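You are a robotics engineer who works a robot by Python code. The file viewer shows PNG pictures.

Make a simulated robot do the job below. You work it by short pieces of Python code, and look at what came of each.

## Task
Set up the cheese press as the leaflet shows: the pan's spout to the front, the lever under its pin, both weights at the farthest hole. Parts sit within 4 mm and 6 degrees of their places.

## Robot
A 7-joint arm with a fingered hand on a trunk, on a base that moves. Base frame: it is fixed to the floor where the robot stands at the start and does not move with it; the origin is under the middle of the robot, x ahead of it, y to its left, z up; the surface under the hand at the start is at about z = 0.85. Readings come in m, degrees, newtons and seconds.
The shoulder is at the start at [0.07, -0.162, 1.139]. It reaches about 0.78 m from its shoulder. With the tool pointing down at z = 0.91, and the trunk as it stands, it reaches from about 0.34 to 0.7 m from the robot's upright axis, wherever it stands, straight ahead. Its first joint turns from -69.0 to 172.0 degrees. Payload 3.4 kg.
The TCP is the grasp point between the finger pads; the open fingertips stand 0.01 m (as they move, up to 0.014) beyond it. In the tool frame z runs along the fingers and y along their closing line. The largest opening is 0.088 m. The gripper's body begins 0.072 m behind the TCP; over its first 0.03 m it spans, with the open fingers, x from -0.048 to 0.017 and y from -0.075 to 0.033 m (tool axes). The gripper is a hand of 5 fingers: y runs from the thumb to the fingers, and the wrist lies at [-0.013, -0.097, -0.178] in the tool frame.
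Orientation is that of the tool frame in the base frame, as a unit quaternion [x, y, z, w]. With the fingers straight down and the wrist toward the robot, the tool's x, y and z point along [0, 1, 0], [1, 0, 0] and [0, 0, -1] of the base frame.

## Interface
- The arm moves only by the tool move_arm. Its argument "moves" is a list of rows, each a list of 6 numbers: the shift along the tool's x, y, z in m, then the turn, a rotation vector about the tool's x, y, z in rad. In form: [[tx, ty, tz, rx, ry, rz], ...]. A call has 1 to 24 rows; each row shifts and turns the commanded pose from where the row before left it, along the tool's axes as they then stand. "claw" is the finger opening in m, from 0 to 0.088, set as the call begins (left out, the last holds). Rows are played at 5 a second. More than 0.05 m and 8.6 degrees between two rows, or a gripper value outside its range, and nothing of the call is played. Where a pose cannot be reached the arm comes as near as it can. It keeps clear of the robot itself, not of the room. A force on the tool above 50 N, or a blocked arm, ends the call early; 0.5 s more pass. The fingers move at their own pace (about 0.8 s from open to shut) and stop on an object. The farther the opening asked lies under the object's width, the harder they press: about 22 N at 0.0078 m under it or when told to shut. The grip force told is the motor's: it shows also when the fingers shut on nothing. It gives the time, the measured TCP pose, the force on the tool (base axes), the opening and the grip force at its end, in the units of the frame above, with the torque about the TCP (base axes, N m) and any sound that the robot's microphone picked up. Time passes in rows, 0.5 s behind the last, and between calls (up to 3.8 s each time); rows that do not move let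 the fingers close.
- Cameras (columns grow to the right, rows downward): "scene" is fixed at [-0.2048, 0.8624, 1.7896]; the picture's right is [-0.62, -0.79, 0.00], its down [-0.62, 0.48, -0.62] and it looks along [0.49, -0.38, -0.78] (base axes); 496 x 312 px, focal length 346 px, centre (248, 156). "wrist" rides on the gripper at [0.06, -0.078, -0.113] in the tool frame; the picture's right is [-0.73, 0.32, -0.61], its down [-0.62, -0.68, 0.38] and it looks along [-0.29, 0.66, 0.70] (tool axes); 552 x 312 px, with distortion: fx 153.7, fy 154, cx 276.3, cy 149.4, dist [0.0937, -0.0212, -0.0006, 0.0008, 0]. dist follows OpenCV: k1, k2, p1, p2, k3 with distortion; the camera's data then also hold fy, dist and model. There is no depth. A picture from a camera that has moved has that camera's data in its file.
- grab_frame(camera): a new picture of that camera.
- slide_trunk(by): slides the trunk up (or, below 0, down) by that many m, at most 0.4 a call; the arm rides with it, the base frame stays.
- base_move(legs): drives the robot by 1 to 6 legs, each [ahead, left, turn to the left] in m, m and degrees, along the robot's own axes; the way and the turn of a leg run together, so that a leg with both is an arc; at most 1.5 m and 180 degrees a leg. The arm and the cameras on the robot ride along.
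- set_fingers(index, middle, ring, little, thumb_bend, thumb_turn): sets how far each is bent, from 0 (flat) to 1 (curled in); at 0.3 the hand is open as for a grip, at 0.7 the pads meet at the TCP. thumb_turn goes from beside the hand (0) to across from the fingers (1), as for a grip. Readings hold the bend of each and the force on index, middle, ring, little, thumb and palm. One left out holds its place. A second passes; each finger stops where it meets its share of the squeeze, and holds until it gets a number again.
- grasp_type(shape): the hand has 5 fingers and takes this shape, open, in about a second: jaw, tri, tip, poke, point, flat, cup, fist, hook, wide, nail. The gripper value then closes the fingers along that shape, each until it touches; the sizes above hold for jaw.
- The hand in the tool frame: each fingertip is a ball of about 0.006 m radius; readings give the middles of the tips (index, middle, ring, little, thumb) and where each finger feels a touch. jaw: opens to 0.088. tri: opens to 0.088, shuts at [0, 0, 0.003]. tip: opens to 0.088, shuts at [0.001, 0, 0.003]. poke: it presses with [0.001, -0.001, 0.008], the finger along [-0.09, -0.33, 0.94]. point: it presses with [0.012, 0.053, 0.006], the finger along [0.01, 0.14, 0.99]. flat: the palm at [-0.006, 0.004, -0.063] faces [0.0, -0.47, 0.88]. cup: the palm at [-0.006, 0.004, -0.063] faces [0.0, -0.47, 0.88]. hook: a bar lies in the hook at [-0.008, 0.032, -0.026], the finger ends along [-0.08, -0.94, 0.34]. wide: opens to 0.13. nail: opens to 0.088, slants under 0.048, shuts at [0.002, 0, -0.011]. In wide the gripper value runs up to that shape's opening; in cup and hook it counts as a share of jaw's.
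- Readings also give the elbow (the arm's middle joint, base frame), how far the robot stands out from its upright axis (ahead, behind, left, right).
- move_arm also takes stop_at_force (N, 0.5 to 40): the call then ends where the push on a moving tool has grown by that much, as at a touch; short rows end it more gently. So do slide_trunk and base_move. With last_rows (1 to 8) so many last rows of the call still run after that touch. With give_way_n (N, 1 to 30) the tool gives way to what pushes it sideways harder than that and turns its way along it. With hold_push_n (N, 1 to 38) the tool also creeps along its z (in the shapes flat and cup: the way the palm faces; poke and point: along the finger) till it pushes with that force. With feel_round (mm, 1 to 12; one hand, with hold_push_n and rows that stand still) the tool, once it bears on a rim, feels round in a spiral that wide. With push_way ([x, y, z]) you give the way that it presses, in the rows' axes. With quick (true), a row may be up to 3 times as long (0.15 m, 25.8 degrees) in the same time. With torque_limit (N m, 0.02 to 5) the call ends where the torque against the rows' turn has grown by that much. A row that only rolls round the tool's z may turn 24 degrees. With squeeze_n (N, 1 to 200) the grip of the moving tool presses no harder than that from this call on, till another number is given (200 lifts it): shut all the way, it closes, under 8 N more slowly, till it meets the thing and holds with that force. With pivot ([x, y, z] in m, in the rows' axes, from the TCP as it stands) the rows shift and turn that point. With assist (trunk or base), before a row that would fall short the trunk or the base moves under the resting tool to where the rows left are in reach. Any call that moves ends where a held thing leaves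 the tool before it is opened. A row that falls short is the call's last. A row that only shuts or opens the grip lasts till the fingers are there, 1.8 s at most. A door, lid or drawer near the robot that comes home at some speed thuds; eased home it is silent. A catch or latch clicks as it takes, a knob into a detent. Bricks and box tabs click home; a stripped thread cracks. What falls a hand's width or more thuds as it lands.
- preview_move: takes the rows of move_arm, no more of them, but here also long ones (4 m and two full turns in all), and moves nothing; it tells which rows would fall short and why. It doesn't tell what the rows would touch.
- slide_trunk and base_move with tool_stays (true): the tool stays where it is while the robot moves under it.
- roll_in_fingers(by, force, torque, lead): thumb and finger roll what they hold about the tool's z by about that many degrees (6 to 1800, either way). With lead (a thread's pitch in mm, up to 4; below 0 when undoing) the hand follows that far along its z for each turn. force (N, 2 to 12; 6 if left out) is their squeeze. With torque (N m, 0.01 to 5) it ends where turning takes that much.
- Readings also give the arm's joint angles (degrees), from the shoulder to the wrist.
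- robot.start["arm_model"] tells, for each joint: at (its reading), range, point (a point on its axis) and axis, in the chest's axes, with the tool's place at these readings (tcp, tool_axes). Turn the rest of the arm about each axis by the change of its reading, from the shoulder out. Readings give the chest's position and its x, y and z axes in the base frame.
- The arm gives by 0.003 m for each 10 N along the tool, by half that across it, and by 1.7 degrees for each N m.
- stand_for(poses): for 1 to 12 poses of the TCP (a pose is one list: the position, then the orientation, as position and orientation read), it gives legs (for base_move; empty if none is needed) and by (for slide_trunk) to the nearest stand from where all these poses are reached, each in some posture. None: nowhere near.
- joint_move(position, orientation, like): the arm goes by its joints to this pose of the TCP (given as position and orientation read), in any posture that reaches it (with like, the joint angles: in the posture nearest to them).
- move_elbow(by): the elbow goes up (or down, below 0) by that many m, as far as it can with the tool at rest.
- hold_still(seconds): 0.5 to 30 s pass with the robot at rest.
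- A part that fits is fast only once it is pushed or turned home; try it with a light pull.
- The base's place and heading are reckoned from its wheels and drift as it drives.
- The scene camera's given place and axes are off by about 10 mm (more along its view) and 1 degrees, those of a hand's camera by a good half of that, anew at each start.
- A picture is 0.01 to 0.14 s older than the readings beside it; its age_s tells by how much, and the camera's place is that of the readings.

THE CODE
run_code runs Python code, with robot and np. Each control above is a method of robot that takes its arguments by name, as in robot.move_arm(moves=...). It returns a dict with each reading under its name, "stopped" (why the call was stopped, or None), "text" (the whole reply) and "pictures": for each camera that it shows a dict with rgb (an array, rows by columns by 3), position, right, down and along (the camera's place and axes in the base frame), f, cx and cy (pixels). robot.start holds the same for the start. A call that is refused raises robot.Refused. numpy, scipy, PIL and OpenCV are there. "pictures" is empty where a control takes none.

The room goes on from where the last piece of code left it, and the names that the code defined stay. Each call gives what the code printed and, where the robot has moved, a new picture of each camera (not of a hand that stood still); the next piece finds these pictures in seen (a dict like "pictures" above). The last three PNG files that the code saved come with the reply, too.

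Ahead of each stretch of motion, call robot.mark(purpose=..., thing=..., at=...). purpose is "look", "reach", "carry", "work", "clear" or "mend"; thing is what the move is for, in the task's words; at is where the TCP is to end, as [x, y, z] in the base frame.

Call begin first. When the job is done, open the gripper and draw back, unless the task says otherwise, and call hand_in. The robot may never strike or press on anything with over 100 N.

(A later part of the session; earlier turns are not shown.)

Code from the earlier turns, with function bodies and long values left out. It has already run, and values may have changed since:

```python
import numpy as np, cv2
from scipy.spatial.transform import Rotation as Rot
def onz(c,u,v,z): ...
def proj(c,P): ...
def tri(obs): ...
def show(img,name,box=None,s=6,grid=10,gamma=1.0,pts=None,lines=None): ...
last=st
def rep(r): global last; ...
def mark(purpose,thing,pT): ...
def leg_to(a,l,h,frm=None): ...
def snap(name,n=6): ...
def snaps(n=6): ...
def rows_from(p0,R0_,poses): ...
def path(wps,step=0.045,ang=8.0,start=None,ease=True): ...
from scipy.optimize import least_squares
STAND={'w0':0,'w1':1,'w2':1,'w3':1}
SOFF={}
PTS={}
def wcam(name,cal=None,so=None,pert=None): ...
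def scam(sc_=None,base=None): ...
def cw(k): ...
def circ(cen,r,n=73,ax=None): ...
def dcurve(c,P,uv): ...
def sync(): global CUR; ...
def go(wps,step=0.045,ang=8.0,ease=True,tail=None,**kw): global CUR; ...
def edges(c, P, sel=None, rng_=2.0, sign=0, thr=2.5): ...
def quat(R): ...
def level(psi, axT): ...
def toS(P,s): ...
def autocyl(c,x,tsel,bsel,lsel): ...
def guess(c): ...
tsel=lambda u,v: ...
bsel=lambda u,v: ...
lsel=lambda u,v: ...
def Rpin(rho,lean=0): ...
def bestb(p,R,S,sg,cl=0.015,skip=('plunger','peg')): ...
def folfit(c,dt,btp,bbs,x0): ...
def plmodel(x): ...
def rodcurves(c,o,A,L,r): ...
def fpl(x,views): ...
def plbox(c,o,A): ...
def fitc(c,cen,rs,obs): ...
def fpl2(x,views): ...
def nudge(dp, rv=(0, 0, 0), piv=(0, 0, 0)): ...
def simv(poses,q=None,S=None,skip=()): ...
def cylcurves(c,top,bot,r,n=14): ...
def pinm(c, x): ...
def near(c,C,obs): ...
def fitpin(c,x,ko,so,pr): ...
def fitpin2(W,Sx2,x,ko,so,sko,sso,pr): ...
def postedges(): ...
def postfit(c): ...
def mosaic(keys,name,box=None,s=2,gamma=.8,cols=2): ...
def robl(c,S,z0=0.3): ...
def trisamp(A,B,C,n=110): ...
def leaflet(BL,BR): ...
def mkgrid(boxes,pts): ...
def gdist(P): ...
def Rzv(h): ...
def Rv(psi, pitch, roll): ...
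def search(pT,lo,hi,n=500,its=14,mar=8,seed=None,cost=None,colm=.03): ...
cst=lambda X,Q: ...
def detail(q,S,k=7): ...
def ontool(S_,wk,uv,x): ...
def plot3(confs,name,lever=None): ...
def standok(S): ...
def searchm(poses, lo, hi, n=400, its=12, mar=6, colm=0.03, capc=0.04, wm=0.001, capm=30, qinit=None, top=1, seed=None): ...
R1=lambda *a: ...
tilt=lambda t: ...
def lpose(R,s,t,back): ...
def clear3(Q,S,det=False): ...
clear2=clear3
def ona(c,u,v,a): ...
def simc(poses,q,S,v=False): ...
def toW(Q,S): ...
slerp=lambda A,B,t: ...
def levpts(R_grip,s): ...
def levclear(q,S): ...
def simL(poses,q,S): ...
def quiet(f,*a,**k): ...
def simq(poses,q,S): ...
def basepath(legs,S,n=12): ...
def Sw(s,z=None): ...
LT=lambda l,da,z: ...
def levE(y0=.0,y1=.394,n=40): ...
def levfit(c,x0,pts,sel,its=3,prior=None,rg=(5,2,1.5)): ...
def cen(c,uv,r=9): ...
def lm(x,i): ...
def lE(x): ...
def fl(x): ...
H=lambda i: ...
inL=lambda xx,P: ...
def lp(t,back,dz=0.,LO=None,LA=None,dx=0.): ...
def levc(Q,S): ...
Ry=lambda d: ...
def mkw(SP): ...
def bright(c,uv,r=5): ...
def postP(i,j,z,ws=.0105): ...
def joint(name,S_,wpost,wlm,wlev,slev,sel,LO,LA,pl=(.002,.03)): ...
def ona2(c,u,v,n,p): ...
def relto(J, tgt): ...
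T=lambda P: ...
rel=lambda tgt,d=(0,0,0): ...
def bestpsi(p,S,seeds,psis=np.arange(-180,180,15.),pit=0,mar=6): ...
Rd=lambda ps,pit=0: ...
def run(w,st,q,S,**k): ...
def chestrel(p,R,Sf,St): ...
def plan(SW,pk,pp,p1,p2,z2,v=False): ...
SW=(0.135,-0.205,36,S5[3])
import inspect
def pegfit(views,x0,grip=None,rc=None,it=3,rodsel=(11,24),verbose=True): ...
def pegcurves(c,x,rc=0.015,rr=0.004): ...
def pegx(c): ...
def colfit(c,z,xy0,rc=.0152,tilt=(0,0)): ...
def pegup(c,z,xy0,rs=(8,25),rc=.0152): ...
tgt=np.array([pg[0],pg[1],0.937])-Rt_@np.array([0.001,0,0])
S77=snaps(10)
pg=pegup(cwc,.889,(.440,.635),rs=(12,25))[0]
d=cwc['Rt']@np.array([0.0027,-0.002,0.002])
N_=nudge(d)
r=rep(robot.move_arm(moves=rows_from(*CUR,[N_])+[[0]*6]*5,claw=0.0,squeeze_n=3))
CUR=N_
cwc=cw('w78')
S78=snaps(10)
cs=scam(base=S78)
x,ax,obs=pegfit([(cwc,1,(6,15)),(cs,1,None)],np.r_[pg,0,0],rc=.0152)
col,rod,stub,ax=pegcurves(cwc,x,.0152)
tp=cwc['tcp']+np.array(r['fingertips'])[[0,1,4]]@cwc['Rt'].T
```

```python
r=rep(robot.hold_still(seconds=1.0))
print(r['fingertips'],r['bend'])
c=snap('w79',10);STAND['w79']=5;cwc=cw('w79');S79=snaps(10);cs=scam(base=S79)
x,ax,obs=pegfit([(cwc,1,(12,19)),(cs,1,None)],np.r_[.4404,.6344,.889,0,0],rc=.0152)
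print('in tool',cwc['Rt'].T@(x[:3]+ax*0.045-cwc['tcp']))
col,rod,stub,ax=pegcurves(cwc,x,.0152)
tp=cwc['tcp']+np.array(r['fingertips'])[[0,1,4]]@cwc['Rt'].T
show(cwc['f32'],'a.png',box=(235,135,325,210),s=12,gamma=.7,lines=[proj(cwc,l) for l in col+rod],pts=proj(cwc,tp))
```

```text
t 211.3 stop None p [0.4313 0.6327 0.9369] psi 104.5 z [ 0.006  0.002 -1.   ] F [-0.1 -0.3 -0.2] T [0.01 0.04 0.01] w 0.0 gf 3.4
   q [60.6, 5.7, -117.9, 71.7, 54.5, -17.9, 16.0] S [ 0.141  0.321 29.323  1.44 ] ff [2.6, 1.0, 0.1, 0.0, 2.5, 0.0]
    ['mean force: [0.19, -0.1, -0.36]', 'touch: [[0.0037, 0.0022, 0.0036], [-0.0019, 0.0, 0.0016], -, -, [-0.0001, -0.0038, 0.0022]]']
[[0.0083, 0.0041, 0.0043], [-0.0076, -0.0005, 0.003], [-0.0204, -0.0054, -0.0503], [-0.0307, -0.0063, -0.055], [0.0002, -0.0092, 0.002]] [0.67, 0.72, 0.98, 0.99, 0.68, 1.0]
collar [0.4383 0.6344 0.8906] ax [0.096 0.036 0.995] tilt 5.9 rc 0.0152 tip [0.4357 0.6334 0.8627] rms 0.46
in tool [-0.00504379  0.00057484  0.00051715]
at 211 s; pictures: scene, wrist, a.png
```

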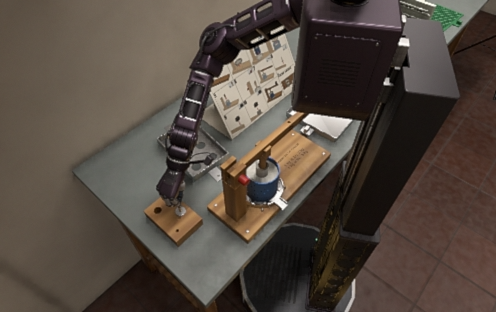

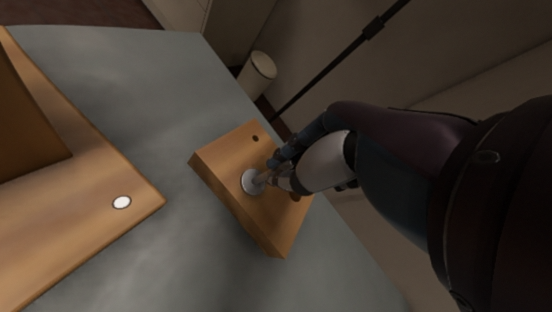

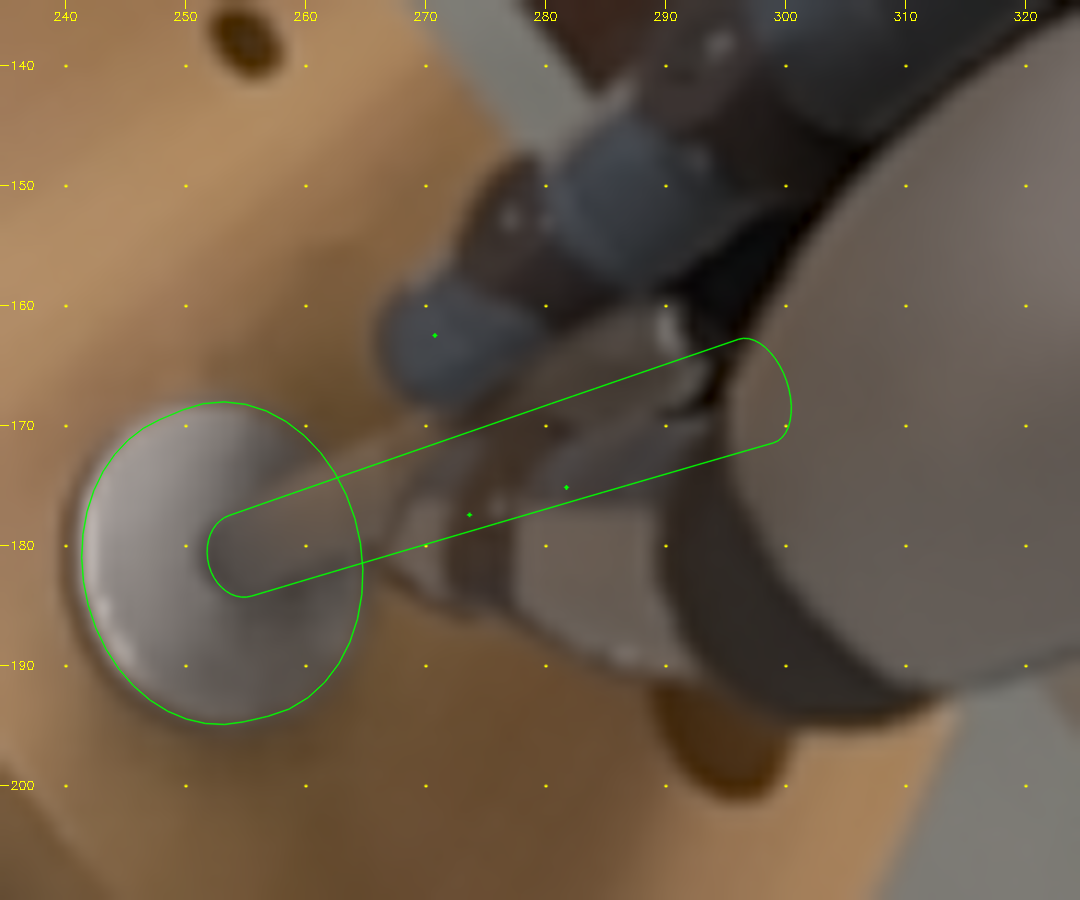

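```python
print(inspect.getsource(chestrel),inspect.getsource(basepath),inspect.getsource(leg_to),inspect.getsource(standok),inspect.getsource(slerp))
mark('carry','peg',toS(np.array([0.3102,0.1895,1.15]),5))
r=go([nudge((0,0,0.042))],step=0.014)
print(r['fingertips'],r['bend'])
c=snap('w80',10);STAND['w80']=5;cwc=cw('w80');S80=snaps(10);cs=scam(base=S80)
tp=cwc['tcp']+np.array(r['fingertips'])[[0,1,4]]@cwc['Rt'].T
show(cwc['f32'],'a.png',box=(225,135,315,210),s=12,gamma=.7,pts=proj(cwc,tp))
show(cs['f32'],'c.png',box=(150,170,205,225),s=16,gamma=.8)
```

```text
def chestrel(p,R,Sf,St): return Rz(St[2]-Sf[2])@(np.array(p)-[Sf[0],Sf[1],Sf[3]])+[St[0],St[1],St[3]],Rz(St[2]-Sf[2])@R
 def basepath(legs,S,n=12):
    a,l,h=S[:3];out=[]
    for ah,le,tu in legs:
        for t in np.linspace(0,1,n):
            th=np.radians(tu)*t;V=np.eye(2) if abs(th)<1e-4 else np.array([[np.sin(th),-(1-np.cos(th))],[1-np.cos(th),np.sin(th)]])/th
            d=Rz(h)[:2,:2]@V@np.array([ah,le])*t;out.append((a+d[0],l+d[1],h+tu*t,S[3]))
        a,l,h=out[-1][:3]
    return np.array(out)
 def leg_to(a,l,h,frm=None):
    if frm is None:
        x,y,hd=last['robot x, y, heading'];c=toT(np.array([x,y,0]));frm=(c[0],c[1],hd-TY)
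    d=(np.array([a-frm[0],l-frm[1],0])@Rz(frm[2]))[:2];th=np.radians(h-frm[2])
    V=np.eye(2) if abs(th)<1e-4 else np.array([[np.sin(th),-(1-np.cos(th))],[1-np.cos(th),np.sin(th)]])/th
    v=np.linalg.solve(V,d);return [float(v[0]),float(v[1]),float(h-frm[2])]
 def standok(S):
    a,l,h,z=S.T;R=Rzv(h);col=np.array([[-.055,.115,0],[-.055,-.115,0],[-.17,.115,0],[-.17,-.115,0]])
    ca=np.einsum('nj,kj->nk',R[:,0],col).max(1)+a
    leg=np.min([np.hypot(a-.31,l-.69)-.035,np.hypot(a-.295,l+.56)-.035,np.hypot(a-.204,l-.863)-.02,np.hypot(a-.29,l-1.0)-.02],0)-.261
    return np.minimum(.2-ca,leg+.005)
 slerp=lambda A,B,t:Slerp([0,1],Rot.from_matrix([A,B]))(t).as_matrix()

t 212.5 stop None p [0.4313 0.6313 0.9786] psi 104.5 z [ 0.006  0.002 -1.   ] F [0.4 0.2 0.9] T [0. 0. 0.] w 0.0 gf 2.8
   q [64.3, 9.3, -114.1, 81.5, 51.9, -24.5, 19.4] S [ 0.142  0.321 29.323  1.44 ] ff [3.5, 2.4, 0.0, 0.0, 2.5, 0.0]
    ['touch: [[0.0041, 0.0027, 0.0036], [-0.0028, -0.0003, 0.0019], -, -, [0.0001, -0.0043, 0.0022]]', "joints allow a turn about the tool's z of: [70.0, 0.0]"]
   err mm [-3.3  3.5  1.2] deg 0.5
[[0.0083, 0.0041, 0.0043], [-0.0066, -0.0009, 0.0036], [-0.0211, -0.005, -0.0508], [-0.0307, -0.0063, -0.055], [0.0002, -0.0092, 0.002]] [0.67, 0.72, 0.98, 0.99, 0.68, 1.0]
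at 213 s; pictures: scene, wrist, a.png, c.png
```

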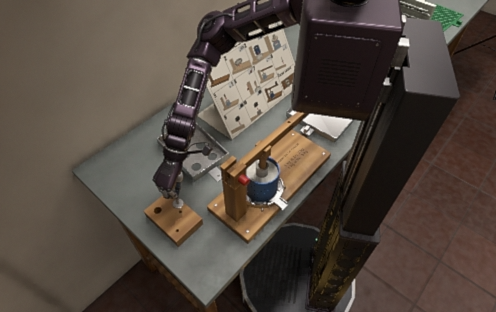

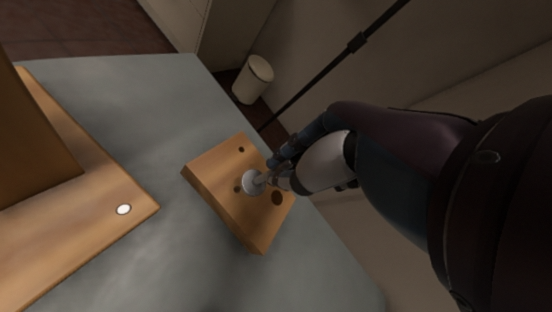

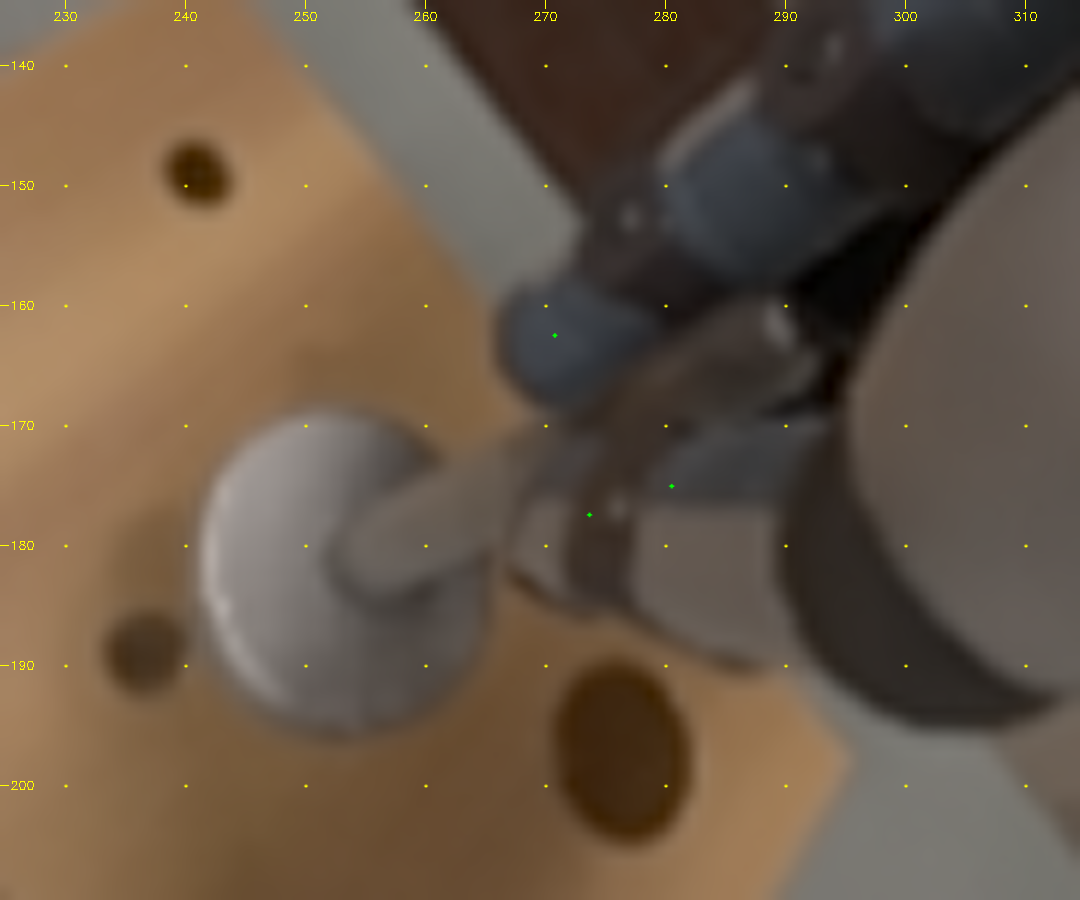

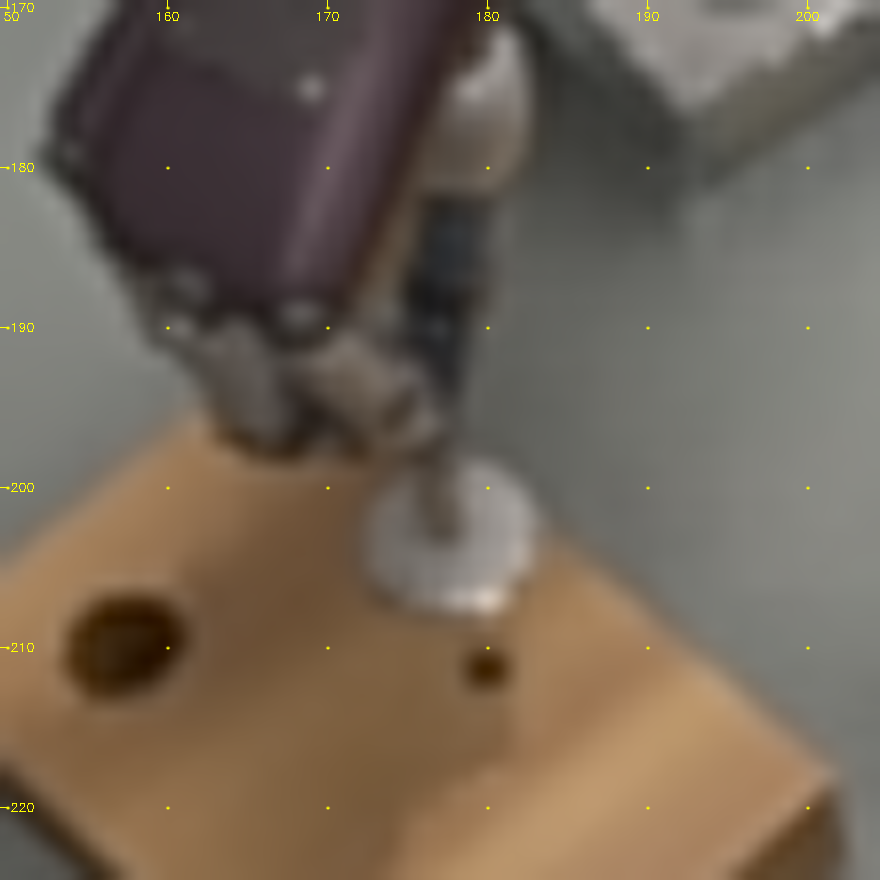

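```python
def pegfit2(cwc,cs,x0,top=None,rc=.0152,rs=(17,23),wS=1.0,zfix=None):
    x=np.array(x0[:5],float)
    for _ in range(3):
        col,rod,_,_=pegcurves(cwc,x,rc);oc=edges(cwc,col[2],rng_=1.6,thr=6)+edges(cwc,col[3],rng_=1.6,thr=6)
        orr=[edges(cwc,rod[i],sel=range(*rs),rng_=1.2,thr=4) for i in (0,1)]
        if cs is not None:
            col=pegcurves(cs,x,rc)[0];os_=edges(cs,col[2],rng_=1.6,thr=6)+edges(cs,col[3],rng_=1.6,thr=6)
        def f(y):
            col,rod,_,ax=pegcurves(cwc,y,rc);out=[near(cwc,col,oc)]+[dcurve(cwc,rod[i],orr[i]) for i in (0,1) if orr[i]]
            if cs is not None: out.append(wS*near(cs,pegcurves(cs,y,rc)[0],os_))
            d=cwc['tcp']+cwc['Rt']@GRIP-y[:3];out.append((d-ax*(d@ax))/.001)
            if top is not None: out.append(2*(proj(cwc,y[:3]+ax*LTOP)[0]-top))
            if zfix is not None: out.append([((cwc['Rt'].T@(y[:3]-cwc['tcp']))[2]-zfix)/.0004])
            return np.concatenate(out)
        o=least_squares(f,x,x_scale=[.001]*3+[.01]*2,loss='soft_l1',f_scale=.4);x=o.x
    ax=Rot.from_rotvec([x[3],x[4],0]).as_matrix()[:,2]
    print('collar',x[:3].round(4),'ax',ax.round(3),'rms %.2f'%o.fun.std(),'| tool',(cwc['Rt'].T@(x[:3]-cwc['tcp'])).round(4),(cwc['Rt'].T@ax).round(3))
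    return x,ax
# highlight on the rod's dome when it stood upright
c77=cw('w77');print([proj(c77,np.array([.4402,.6342,.889+L]))[0].round(1) for L in (.058,.06,.062,.064)],bright(c77,(286.5,164)) if 0 else '')
GRIP=np.array([0.0008,-0.0005,0.003]);LTOP=.062
x,ax=pegfit2(cwc,cs,np.r_[.4395,.635,.931,0,0])
x,ax=pegfit2(cwc,cs,x,top=np.array([289.7,162.3]))
col,rod,stub,ax=pegcurves(cwc,x,.0152)
show(cwc['f32'],'a.png',box=(225,135,315,210),s=12,gamma=.7,lines=[proj(cwc,l) for l in col+rod+stub])
colT=cwc['Rt'].T@(x[:3]-cwc['tcp']);axT=cwc['Rt'].T@ax
S5=Sw(5);qn=np.array(last['joint angles']);print(S5,SW)
SW=(0.135,-0.205,36,S5[3])
PP=(np.array([.3102,.1895,1.222]),Rd(107));pre=chestrel(*PP,SW,S5);print(pre[0],np.degrees(np.arctan2(pre[1][1,1],pre[1][0,1])))
p0,R0_=cwc['tcp'],cwc['Rt']
rows,ps=path([(p0+[0,0,.09],R0_),(0.5*(p0+pre[0])+[0,0,.085],slerp(R0_,pre[1],.6)),pre],0.03,6,start=(p0,R0_))
q1=simc(ps,qn,S5,True)
leg=leg_to(*toS(np.array([SW[0],SW[1],0]),5)[:2],SW[2]);print(leg)
BP=basepath([leg],S5,14);print(standok(BP).round(3))
for S in BP: print(np.round(S,3),toW(q1,S)[0].round(3),clear2(q1[None],tuple(S)).round(3))
q2=simc([(PP[0]-[0,0,.02*k],PP[1]) for k in range(5)],q1,SW,True)
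```

```text
[array([282.4, 166.5]), array([283.8, 165.9]), array([285.2, 165.2]), array([286.7, 164.5])] 
collar [0.4411 0.6335 0.9323] ax [-0.051 -0.015  0.999] rms 0.42 | tool [-0.0011 -0.0003  0.0449] [ 0.051 -0.004 -0.999]
collar [0.441  0.6333 0.9328] ax [-0.038  0.008  0.999] rms 0.43 | tool [-0.0009 -0.0004  0.0444] [ 0.033  0.014 -0.999]
(np.float64(0.15113193594387814), np.float64(0.32338926667178874), np.float64(29.322866249106852), np.float64(1.4404)) (0.135, -0.205, 36, np.float64(1.438))
[0.37101381 0.69484216 1.222     ] 100.32286624910685
     [0.44  0.634 0.992] [  66.   10. -114.   84.   53.  -26.   20.] e 0.000 cl 0.059 m 33 h0.059,-0.087,-0.116
     [0.44  0.634 1.02 ] [  69.   11. -112.   89.   53.  -29.   22.] e 0.000 cl 0.062 m 34 h0.059,-0.087,-0.116
     [0.44  0.634 1.047] [  72.   13. -111.   94.   54.  -32.   23.] e 0.000 cl 0.074 m 36 h0.059,-0.087,-0.116
     [0.44  0.634 1.075] [  75.   14. -110.   98.   56.  -34.   24.] e 0.000 cl 0.092 m 37 h0.059,-0.087,-0.116
     [0.436 0.637 1.102] [  78.   14. -108.  101.   57.  -37.   27.] e 0.000 cl 0.111 m 37 h0.059,-0.087,-0.116
     [0.429 0.643 1.128] [  81.   13. -106.  103.   59.  -40.   29.] e 0.000 cl 0.130 m 36 h0.059,-0.087,-0.116
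     [0.42  0.651 1.153] [  83.   12. -104.  105.   60.  -43.   31.] e 0.000 cl 0.143 m 35 h0.000,-0.045,-0.070
     [0.41  0.66  1.176] [  85.   10. -102.  105.   62.  -46.   34.] e 0.000 cl 0.141 m 33 h0.000,-0.045,-0.070
     [0.397 0.672 1.197] [  87.    7. -100.  105.   64.  -48.   36.] e 0.000 cl 0.139 m 30 h0.000,-0.045,-0.070
     [0.381 0.686 1.214] [ 89.   3. -99. 104.  65. -51.  39.] e 0.000 cl 0.134 m 26 h0.000,-0.045,-0.070
     [0.371 0.695 1.222] [ 90.   1. -98. 103.  65. -52.  40.] e 0.000 cl 0.132 m 24 h0.000,-0.045,-0.070
n 11 err 0.0000 clear 0.059 (h0.059,-0.087,-0.116 @0) margin 24 [ 90.   1. -98. 103.  65. -52.  40.]
[-0.29791066081125034, -0.43739360611058764, 6.899999999999999]
[0.041 0.043 0.044 0.046 0.047 0.047 0.048 0.048 0.047 0.046 0.045 0.043
 0.041 0.039]
[ 0.151  0.323 29.323  1.44 ] [[0.371 0.695 1.222]] [0.132]
[ 0.148  0.283 29.854  1.44 ] [[0.364 0.656 1.222]] [0.132]
[ 0.145  0.242 30.384  1.44 ] [[0.358 0.618 1.222]] [0.132]
[ 0.142  0.202 30.915  1.44 ] [[0.352 0.579 1.222]] [0.132]
[ 0.14   0.161 31.446  1.44 ] [[0.346 0.54  1.222]] [0.132]
[ 0.138  0.12  31.977  1.44 ] [[0.341 0.502 1.222]] [0.132]
[ 0.137  0.08  32.507  1.44 ] [[0.336 0.463 1.222]] [0.132]
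[ 0.136  0.039 33.038  1.44 ] [[0.331 0.424 1.222]] [0.132]
[ 1.3500e-01 -2.0000e-03  3.3569e+01  1.4400e+00] [[0.327 0.385 1.222]] [0.132]
[ 0.135 -0.043 34.1    1.44 ] [[0.323 0.346 1.222]] [0.132]
[ 0.135 -0.083 34.631  1.44 ] [[0.32  0.307 1.222]] [0.132]
[ 0.135 -0.124 35.161  1.44 ] [[0.316 0.268 1.222]] [0.132]
[ 0.136 -0.165 35.692  1.44 ] [[0.314 0.229 1.222]] [0.132]
[ 0.137 -0.205 36.223  1.44 ] [[0.311 0.19  1.222]] [0.132]
     [0.31  0.19  1.222] [ 90.   1. -98. 103.  65. -52.  40.] e 0.000 cl 0.132 m 24 h0.000,-0.045,-0.070
     [0.31  0.19  1.202] [ 87.   1. -99. 102.  62. -51.  41.] e 0.000 cl 0.131 m 24 h0.000,-0.045,-0.070
     [0.31  0.19  1.182] [  85.    1. -101.  101.   59.  -49.   41.] e 0.000 cl 0.130 m 24 h0.000,-0.045,-0.070
     [0.31  0.19  1.162] [  83.    0. -103.  100.   57.  -48.   41.] e 0.000 cl 0.124 m 23 h0.000,-0.045,-0.070
     [0.31  0.19  1.142] [  80.    0. -104.   98.   54.  -47.   41.] e 0.000 cl 0.104 m 23 h0.000,-0.045,-0.070
n 5 err 0.0000 clear 0.104 (h0.000,-0.045,-0.070 @4) margin 23 [  80.    0. -104.   98.   54.  -47.   41.]
at 213 s; pictures: a.png
```

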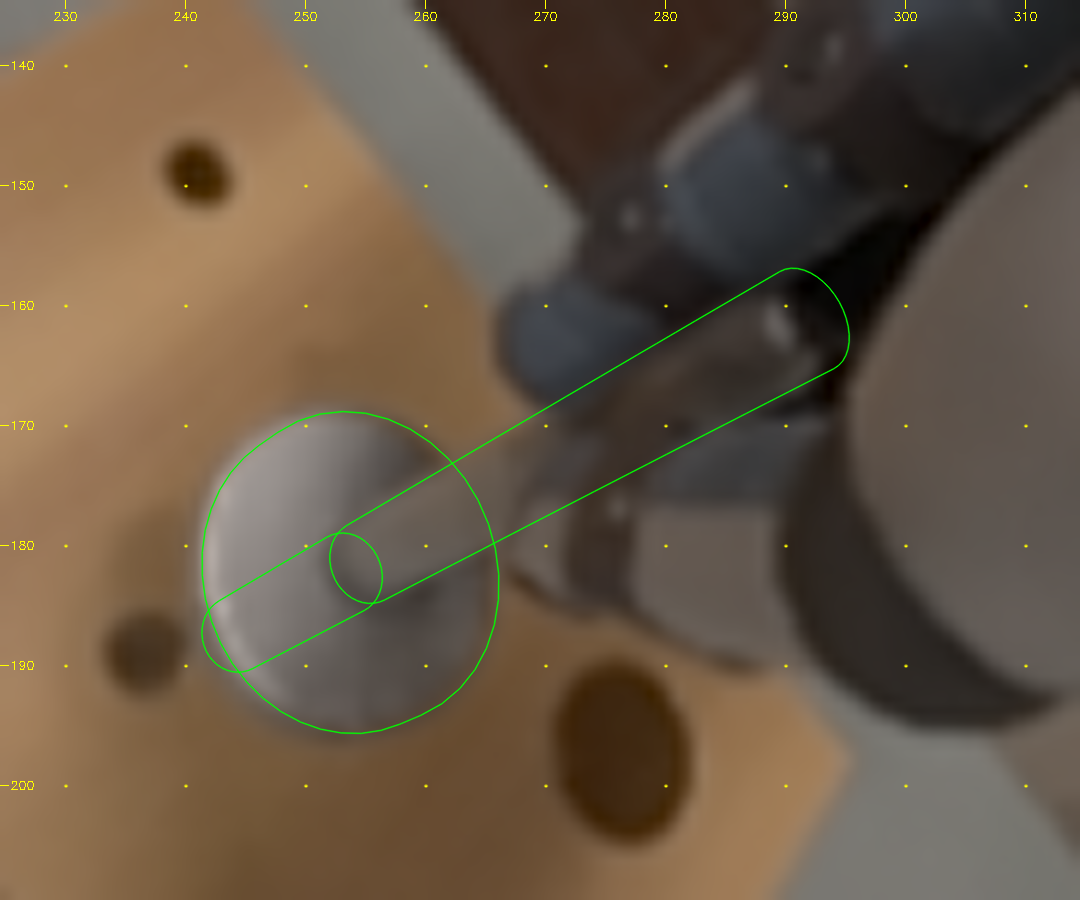

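```python
off=CUR[0]-toS(p0,5);off[2]=0
wp=[(toS(p0+[0,0,.09],5)+off,R0_),(toS(0.5*(p0+pre[0])+[0,0,.085],5)+off,slerp(R0_,pre[1],.6)),(toS(pre[0],5),pre[1])]
r=go(wp,step=0.034,ang=6)
if not r['stopped'] and min(r['finger forces'][0],r['finger forces'][1])>0.2:
    leg=leg_to(*toS(np.array([SW[0],SW[1],0]),5)[:2],SW[2]);print(leg)
    r=rep(robot.base_move(legs=[leg]));sync()
    SOFF[6]=SOFF[5].copy()
    c=snap('w81',10);STAND['w81']=6;cwc=cw('w81');S81=snaps(10);cs=scam(base=S81)
    show(cwc['f32'],'a.png',s=2,grid=0,gamma=.8,pts=proj(cwc,np.array([[.3115,.2997,1.098],[.3107,.2446,1.098],[.3102,.1895,1.098]]+[PTS[k] for k in PTS])))
    show(cs['f32'],'c.png',box=(230,50,350,170),s=8,gamma=.8)
    print(PTS)
```

```text
t 215.1 stop None p [0.3574 0.6957 1.2221] psi 100.6 z [-0.004  0.004 -1.   ] F [0.3 0.2 0.3] T [-0.02 -0.03  0.  ] w 0.0 gf 3.4
   q [89.0, 0.4, -97.7, 102.1, 64.4, -51.9, 40.0] S [ 0.141  0.321 29.323  1.443] ff [3.6, 2.5, 0.0, 0.0, 2.6, 0.0]
    ['touch: [[0.0041, 0.0021, 0.0047], [-0.0033, 0.0, 0.0017], -, -, [-0.0003, -0.0045, 0.0024]]', "joints allow a turn about the tool's z of: [70.0, -90.0]"]
   err mm [-4.1  2.9  0.1] deg 0.4
[-0.29791066081125034, -0.43739360611058764, 6.899999999999999]
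t 218.5 stop None p [0.2894 0.1995 1.2219] psi 107.2 z [-0.002  0.004 -1.   ] F [ 0.2 -0.5 -0.6] T [ 0.01 -0.    0.  ] w 0.0 gf 3.2
   q [89.0, 0.4, -97.8, 102.1, 64.3, -51.8, 39.9] S [ 0.116 -0.198 35.891  1.444] ff [3.5, 2.5, 0.0, 0.0, 2.7, 0.0]
    ['touch: [[0.0041, 0.0017, 0.0037], [-0.0035, -0.0005, 0.0023], -, -, [-0.0005, -0.004, 0.0023]]']
{'BLt': array([0.52625685, 0.70632365, 0.88463503]), 'BLb': array([0.52550852, 0.70508539, 0.84856692]), 'FLt': array([0.37742906, 0.70761962, 0.88435349]), 'FLb': array([0.37696819, 0.70759322, 0.85097958]), 'BRt': array([0.52516847, 0.60630436, 0.88527793]), 'FRt': array([0.37570251, 0.60814505, 0.88516722]), 'c1': array([0.39954399, 0.56667636, 0.87744218]), 's1': array([0.38107216, 0.54775738, 0.87929222]), 'tabh': array([0.46600308, 0.44997714, 0.85400501]), 'trh': array([0.53934619, 0.40667341, 0.85450051]), 'trc': array([0.49052998, 0.37072501, 0.88008927]), 'tcor': array([0.85861567, 0.76230395, 0.84903282]), 'pA': array([0.69915751, 0.69165486, 0.85948616]), 'pB': array([0.72087693, 0.62986295, 0.86138696]), 'pC': array([0.6120665 , 0.62800583, 0.86215609]), 'pegc': array([0.44021242, 0.63530796, 0.88917776]), 'knob': array([0.40079216, 0.6827527 , 0.93209648]), 'pegt': array([0.44073654, 0.63486223, 0.95620174]), 'lf1': array([0.54114226, 0.30227633, 0.85372413]), 's4': array([0.37655087, 0.15759094, 0.87986319]), 'c4': array([0.39603419, 0.13642423, 0.87488246]), 'BRb': array([0.52574735, 0.61189133, 0.85302156]), 'c1b': array([0.39921665, 0.56626462, 0.85136924]), 's3': array([0.24528112, 0.15846658, 0.87954295]), 'c3': array([0.22743768, 0.14196788, 0.88045267]), 'st2': array([0.25950211, 0.35924925, 0.88771548]), 'pBR': array([0.33745339, 0.50406947, 0.88087552]), 'pBL': array([0.33748963, 0.54734637, 0.87972154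]), 'pFR': array([0.29178706, 0.50428528, 0.88116508]), 'trh2': array([0.54862928, 0.4726505 , 0.85263167]), 'lf2': array([ 0.5320421 , -0.11783127,  0.85676867]), 'levFt': array([0.77348307, 0.1993929 , 0.87637414]), 'levFb': array([0.77699327, 0.19304749, 0.84535736]), 'levBt': array([0.79000588, 0.19928673, 0.87793965]), 'st1': array([0.36710095, 0.35848709, 0.88779075]), 'st4': array([0.36816185, 0.46620411, 0.8880935 ]), 's2': array([0.24891461, 0.54807294, 0.87916266]), 'st3': array([0.26045692, 0.46677468, 0.8880344 ]), 'pFL': array([0.29203567, 0.54757267, 0.88018506]), 'c2': array([0.2308201 , 0.56713995, 0.87751688]), 'wh': array([ 0.29789741, -0.16096206,  0.87561027]), 'l2c': array([ 0.37328515, -0.22249667,  0.85191836]), 'hole': array([0.29068279, 0.52523713, 1.08326354]), 'ptFR': array([0.29048778, 0.50272336, 1.11321253]), 'ptBR': array([0.33700089, 0.50212757, 1.1139285 ]), 'slB': array([0.32390205, 0.50224303, 1.05820924]), 'sfFR': array([0.29101426, 0.50332891, 1.05614167]), 'sfFL': array([0.29163513, 0.54688079, 1.05589106]), 'ptFL': array([0.29156927, 0.54789875, 1.11324017]), 'fsock': array([0.30479552, 0.69381719, 0.89788127]), 'KBL': array([0.51525544, 0.68819667, 0.97210806]), 'KBR': array([0.51499372, 0.66494001, 0.97254348]), 'KFL': array([0.47742698, 0.68869778, 0.97163448]), 'KFR': array([0.4772075 , 0.66522314, 0.97231501]), 'KFRb': array([0.47777101, 0.66534674, 0.9360445 ]), 'sock': array([0.31129294, 0.41251784, 1.00559102])}
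at 219 s; pictures: scene, wrist, a.png, c.png
```

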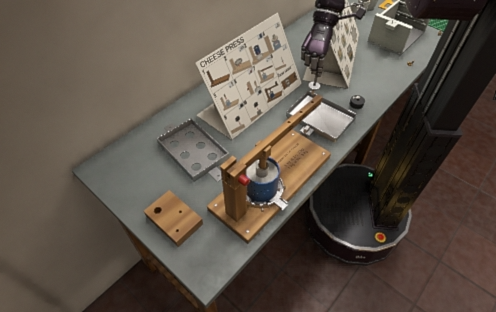

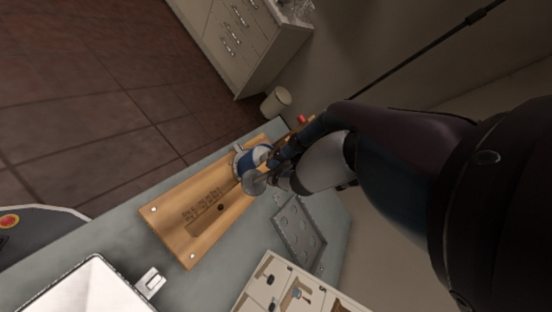

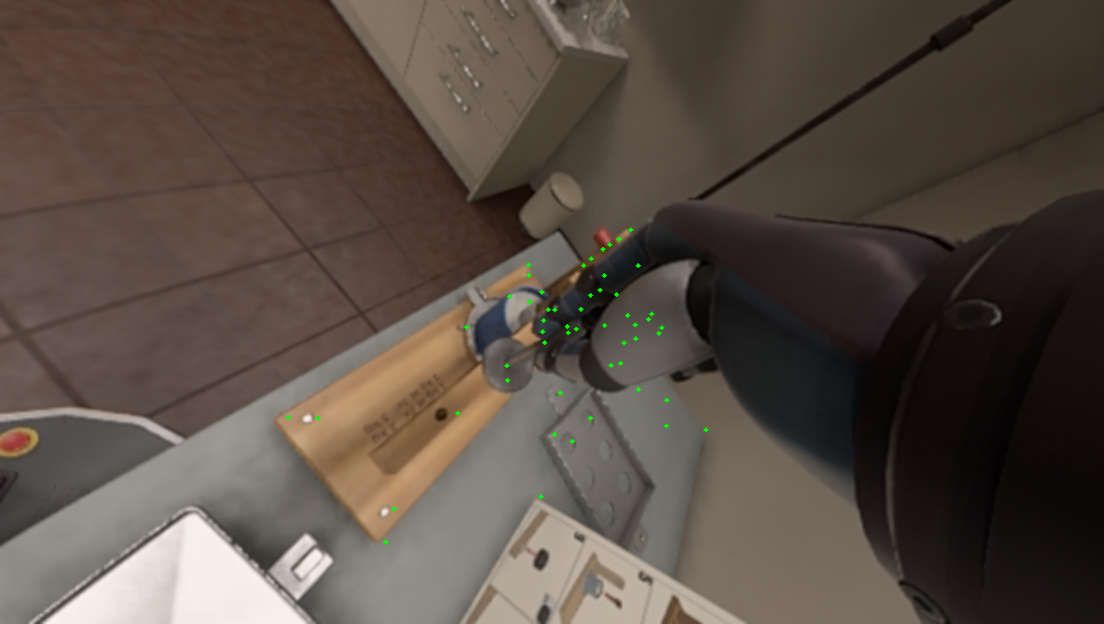

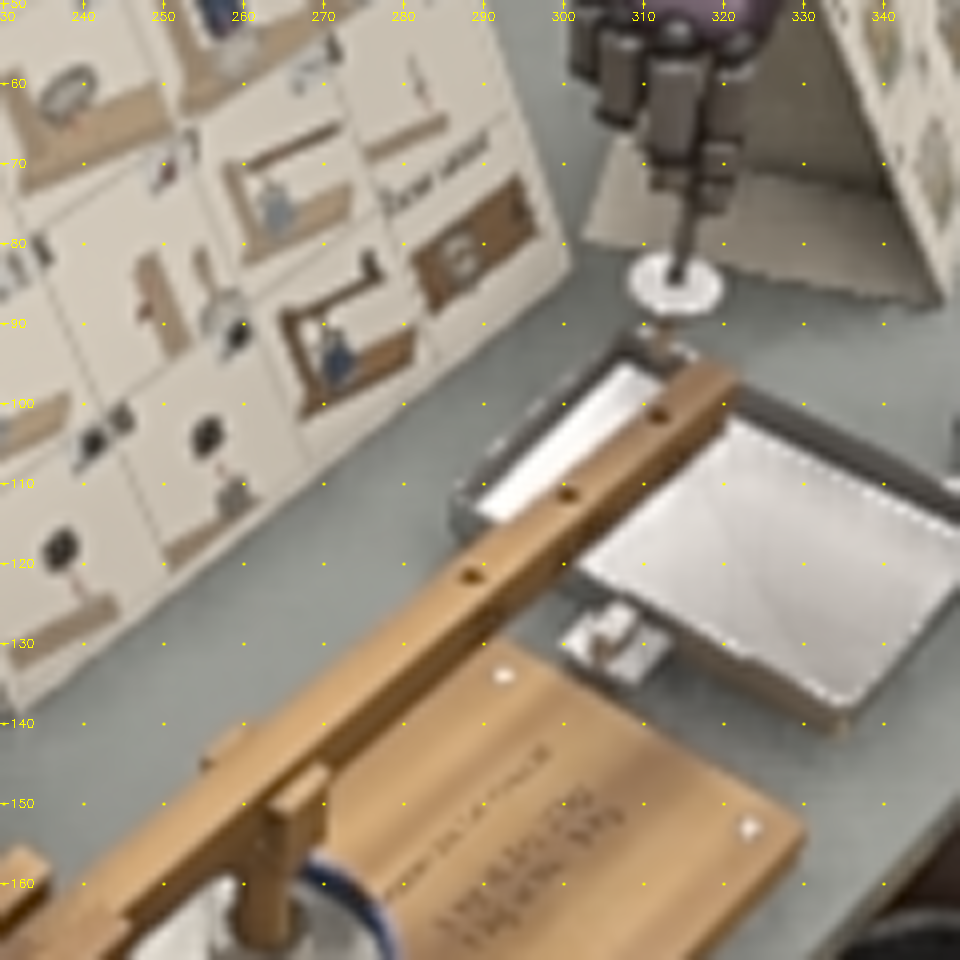

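```python
c=cw('w81')
def brt(c,uv,r=5):
    g=c['f32'].min(2);u,v=int(round(uv[0])),int(round(uv[1]));vv,uu=np.mgrid[v-r:v+r+1,u-r:u+r+1];s=g[vv,uu];w=np.clip(s-(s.max()+np.median(s))/2,0,None);return np.array([(uu*w).sum(),(vv*w).sum()])/w.sum()
o3=brt(c,(153.5,209));o4=brt(c,(192,256));oh=cen(c,(220.5,207),6)[0];print(o3,o4,oh)
hs=[cen(cs,uv,3)[0] for uv in ((311.7,101.3),(300.4,111.3),(288.4,121.6))];print(hs,[onz(cs,*h,1.098).round(4) for h in hs])
print([onz(cs,*brt(cs,uv,3),.8797).round(4) for uv in ((323,153),(292.5,134))])
def f(so):
    d=wcam('w81',None,so);return np.concatenate([proj(d,PTS['s3'])[0]-o3,proj(d,PTS['s4'])[0]-o4,proj(d,[.3102,.1895,1.098])[0]-oh,[so[2]/.01]])
o=least_squares(f,SOFF[5],x_scale=[.001,.001,.01]);print(o.x,o.fun.round(2));SOFF[6]=o.x
cwc=cw('w81');print(cwc['tcp'],Sw(6),onz(cwc,*oh,1.098),tri([(cwc,*oh),(cs,*hs[0])]))
xp=pegx(cwc);x,ax=pegfit2(cwc,cs,xp)
col,rod,stub,ax=pegcurves(cwc,x,.0152)
show(cwc['f32'],'a.png',box=(180,145,305,245),s=9,gamma=.7,lines=[proj(cwc,l) for l in col+rod+stub])
col,rod,stub,ax=pegcurves(cs,x,.0152)
show(cs['f32'],'b.png',box=(295,65,335,110),s=20,gamma=.8,lines=[proj(cs,l) for l in col+rod+stub])
show(cs['f32'],'c.png',box=(295,65,335,110),s=20,gamma=.8)
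```

```text
[153.19851852 208.85407407] [191.83132137 255.58890701] [220.21052632 206.89473684]
[array([313.77777778, 101.44444444]), array([301.9137931, 111.5      ]), array([288.5, 121.5])] [array([0.3042, 0.1843, 1.098 ]), array([0.3057, 0.2422, 1.098 ]), array([0.3106, 0.2999, 1.098 ])]
[array([0.245 , 0.1585, 0.8797]), array([0.3767, 0.157 , 0.8797])]
[0.01537973 0.00984444 0.0016804 ] [-0.93  0.19 -0.48 -0.23  1.12 -0.08  0.17]
[0.30279141 0.20828273 1.21972945] (np.float64(0.13240322229927423), np.float64(-0.18882368066753052), np.float64(35.98765585921133), np.float64(1.4441)) [0.30921736 0.18834634 1.098     ] (array([0.30608387, 0.18664144, 1.10021139]), [array([-1.8, -1. ]), array([-0.9, -0.4])])
collar [0.3027 0.2062 1.1773] ax [-0.029 -0.072  0.997] rms 0.61 | tool [ 0.0006 -0.0019  0.0424] [ 0.053 -0.061 -0.997]
at 219 s; pictures: a.png, b.png, c.png
```

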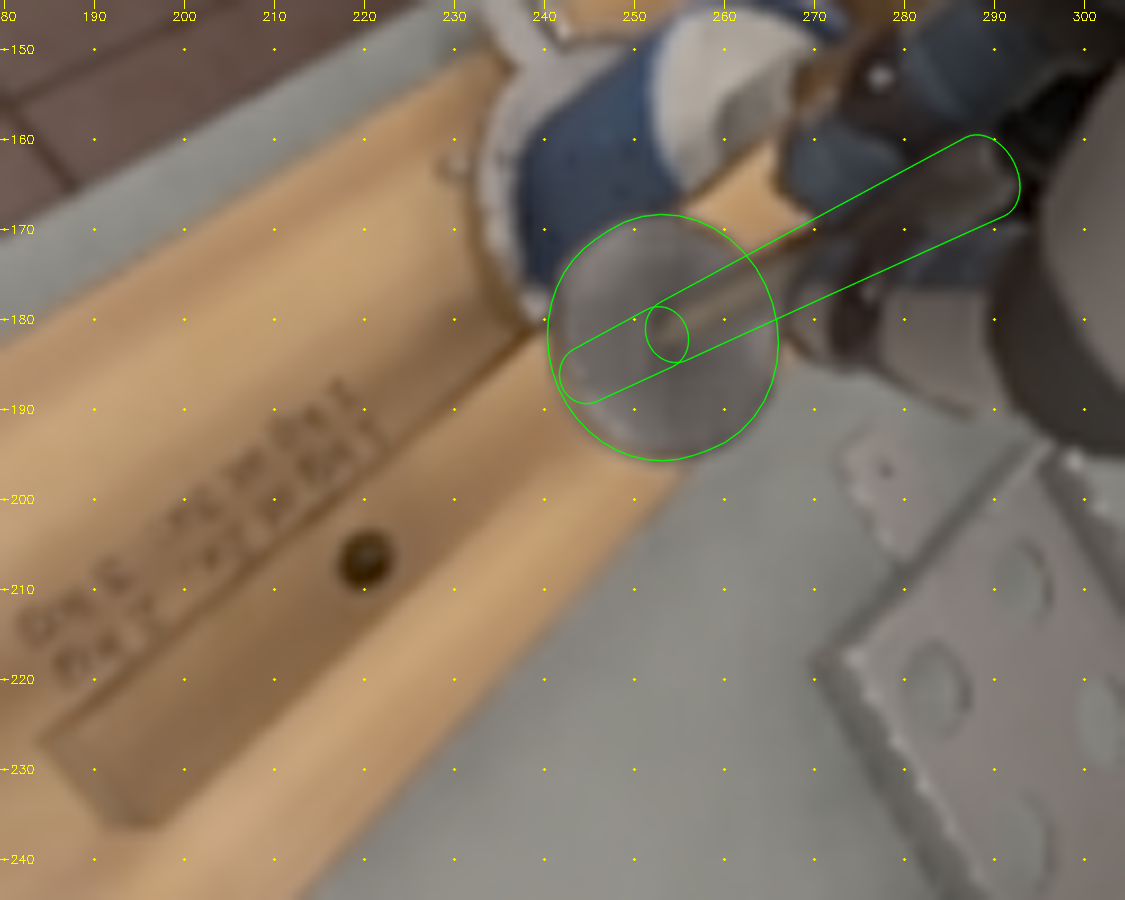

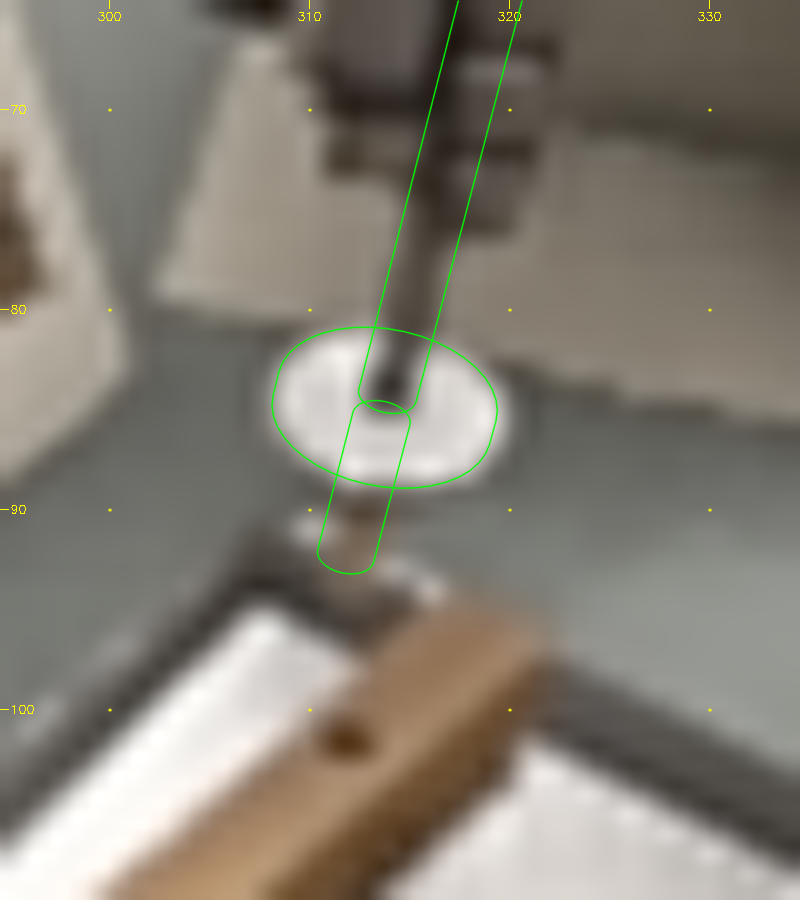

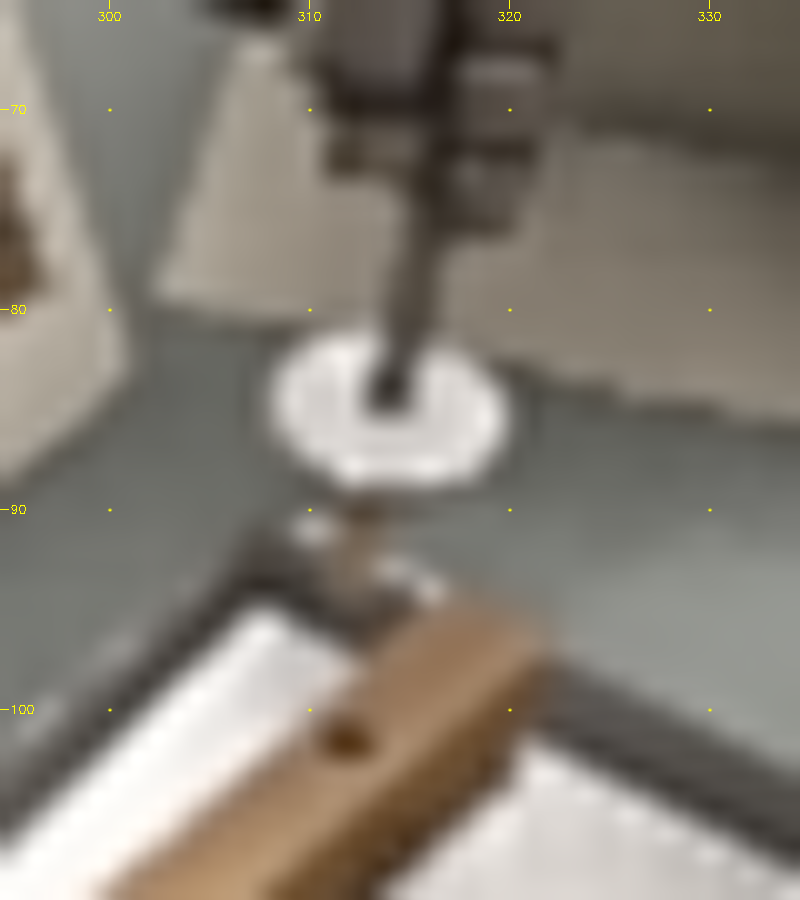

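```python
tipT=colT-0.033*axT;tip=cwc['tcp']+cwc['Rt']@tipT;hw=onz(cwc,*oh,1.098);axw=cwc['Rt']@axT;print(tipT,tip,hw,axw)
rv=np.degrees(np.cross(axw,[0,0,1]))
mark('carry','peg',toS(np.array([0.3102,0.1895,1.147]),6))
r=go([nudge(hw+[0,0,0.0065]-tip-[0,0,.001],rv,tipT)],step=0.016,ang=3)
c=snap('w82',10);STAND['w82']=6;cwc=cw('w82');S82=snaps(10);cs=scam(base=S82)
xp=pegx(cwc);print(xp,cwc['tcp'],cwc['tcp']+cwc['Rt']@tipT)
def pegcurves(c,x,rc=0.015,rr=0.004):
    A=Rot.from_rotvec([x[3],x[4],0]).as_matrix();o=np.array(x[:3]);ax=A[:,2]
    return cylcurves(c,o,o-0.004*ax,rc),cylcurves(c,o+0.065*ax,o,rr,27),cylcurves(c,o-0.004*ax,o-0.033*ax,rr),ax
col,rod,stub,ax=pegcurves(cwc,xp,.0152)
show(cwc['f32'],'a.png',box=(215,155,295,215),s=13,gamma=.7,lines=[proj(cwc,l) for l in col+rod+stub+[circ(hw,.005)]])
show(cwc['f32'],'b.png',box=(215,155,295,215),s=13,gamma=.7)
show(cs['f32'],'c.png',box=(295,72,335,112),s=22,gamma=.8)
```

```text
[-0.00197495 -0.00092046  0.07738548] [0.30472724 0.20784885 1.14233873] [0.30921736 0.18834634 1.098     ] [-0.0331915   0.00568078  0.99943287]
t 219.7 stop None p [0.2959 0.1795 1.182 ] psi 107.2 z [-0.037  0.01  -0.999] F [ 0.3  0.  -0.8] T [ 0.03 -0.01  0.02] w 0.0 gf 3.0
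   q [83.4, 4.8, -100.6, 105.4, 57.5, -48.8, 41.5] S [ 0.117 -0.197 35.899  1.444] ff [3.6, 2.5, 0.0, 0.0, 2.7, 0.1]
    ['touch: [[0.0036, 0.0024, 0.0036], [-0.0028, 0.0001, 0.0015], -, -, [-0.0003, -0.004, 0.0028]]', "joints allow a turn about the tool's z of: [80.0, -100.0]"]
   err mm [1.7 0.9 1.1] deg 0.4
[3.10242271e-01 1.88714020e-01 1.13704544e+00 1.53634010e-03
 4.33796998e-04] [0.31089553 0.18863948 1.18145865] [0.31022796 0.18876472 1.10404548]
at 220 s; pictures: scene, wrist, a.png, b.png, c.png
```

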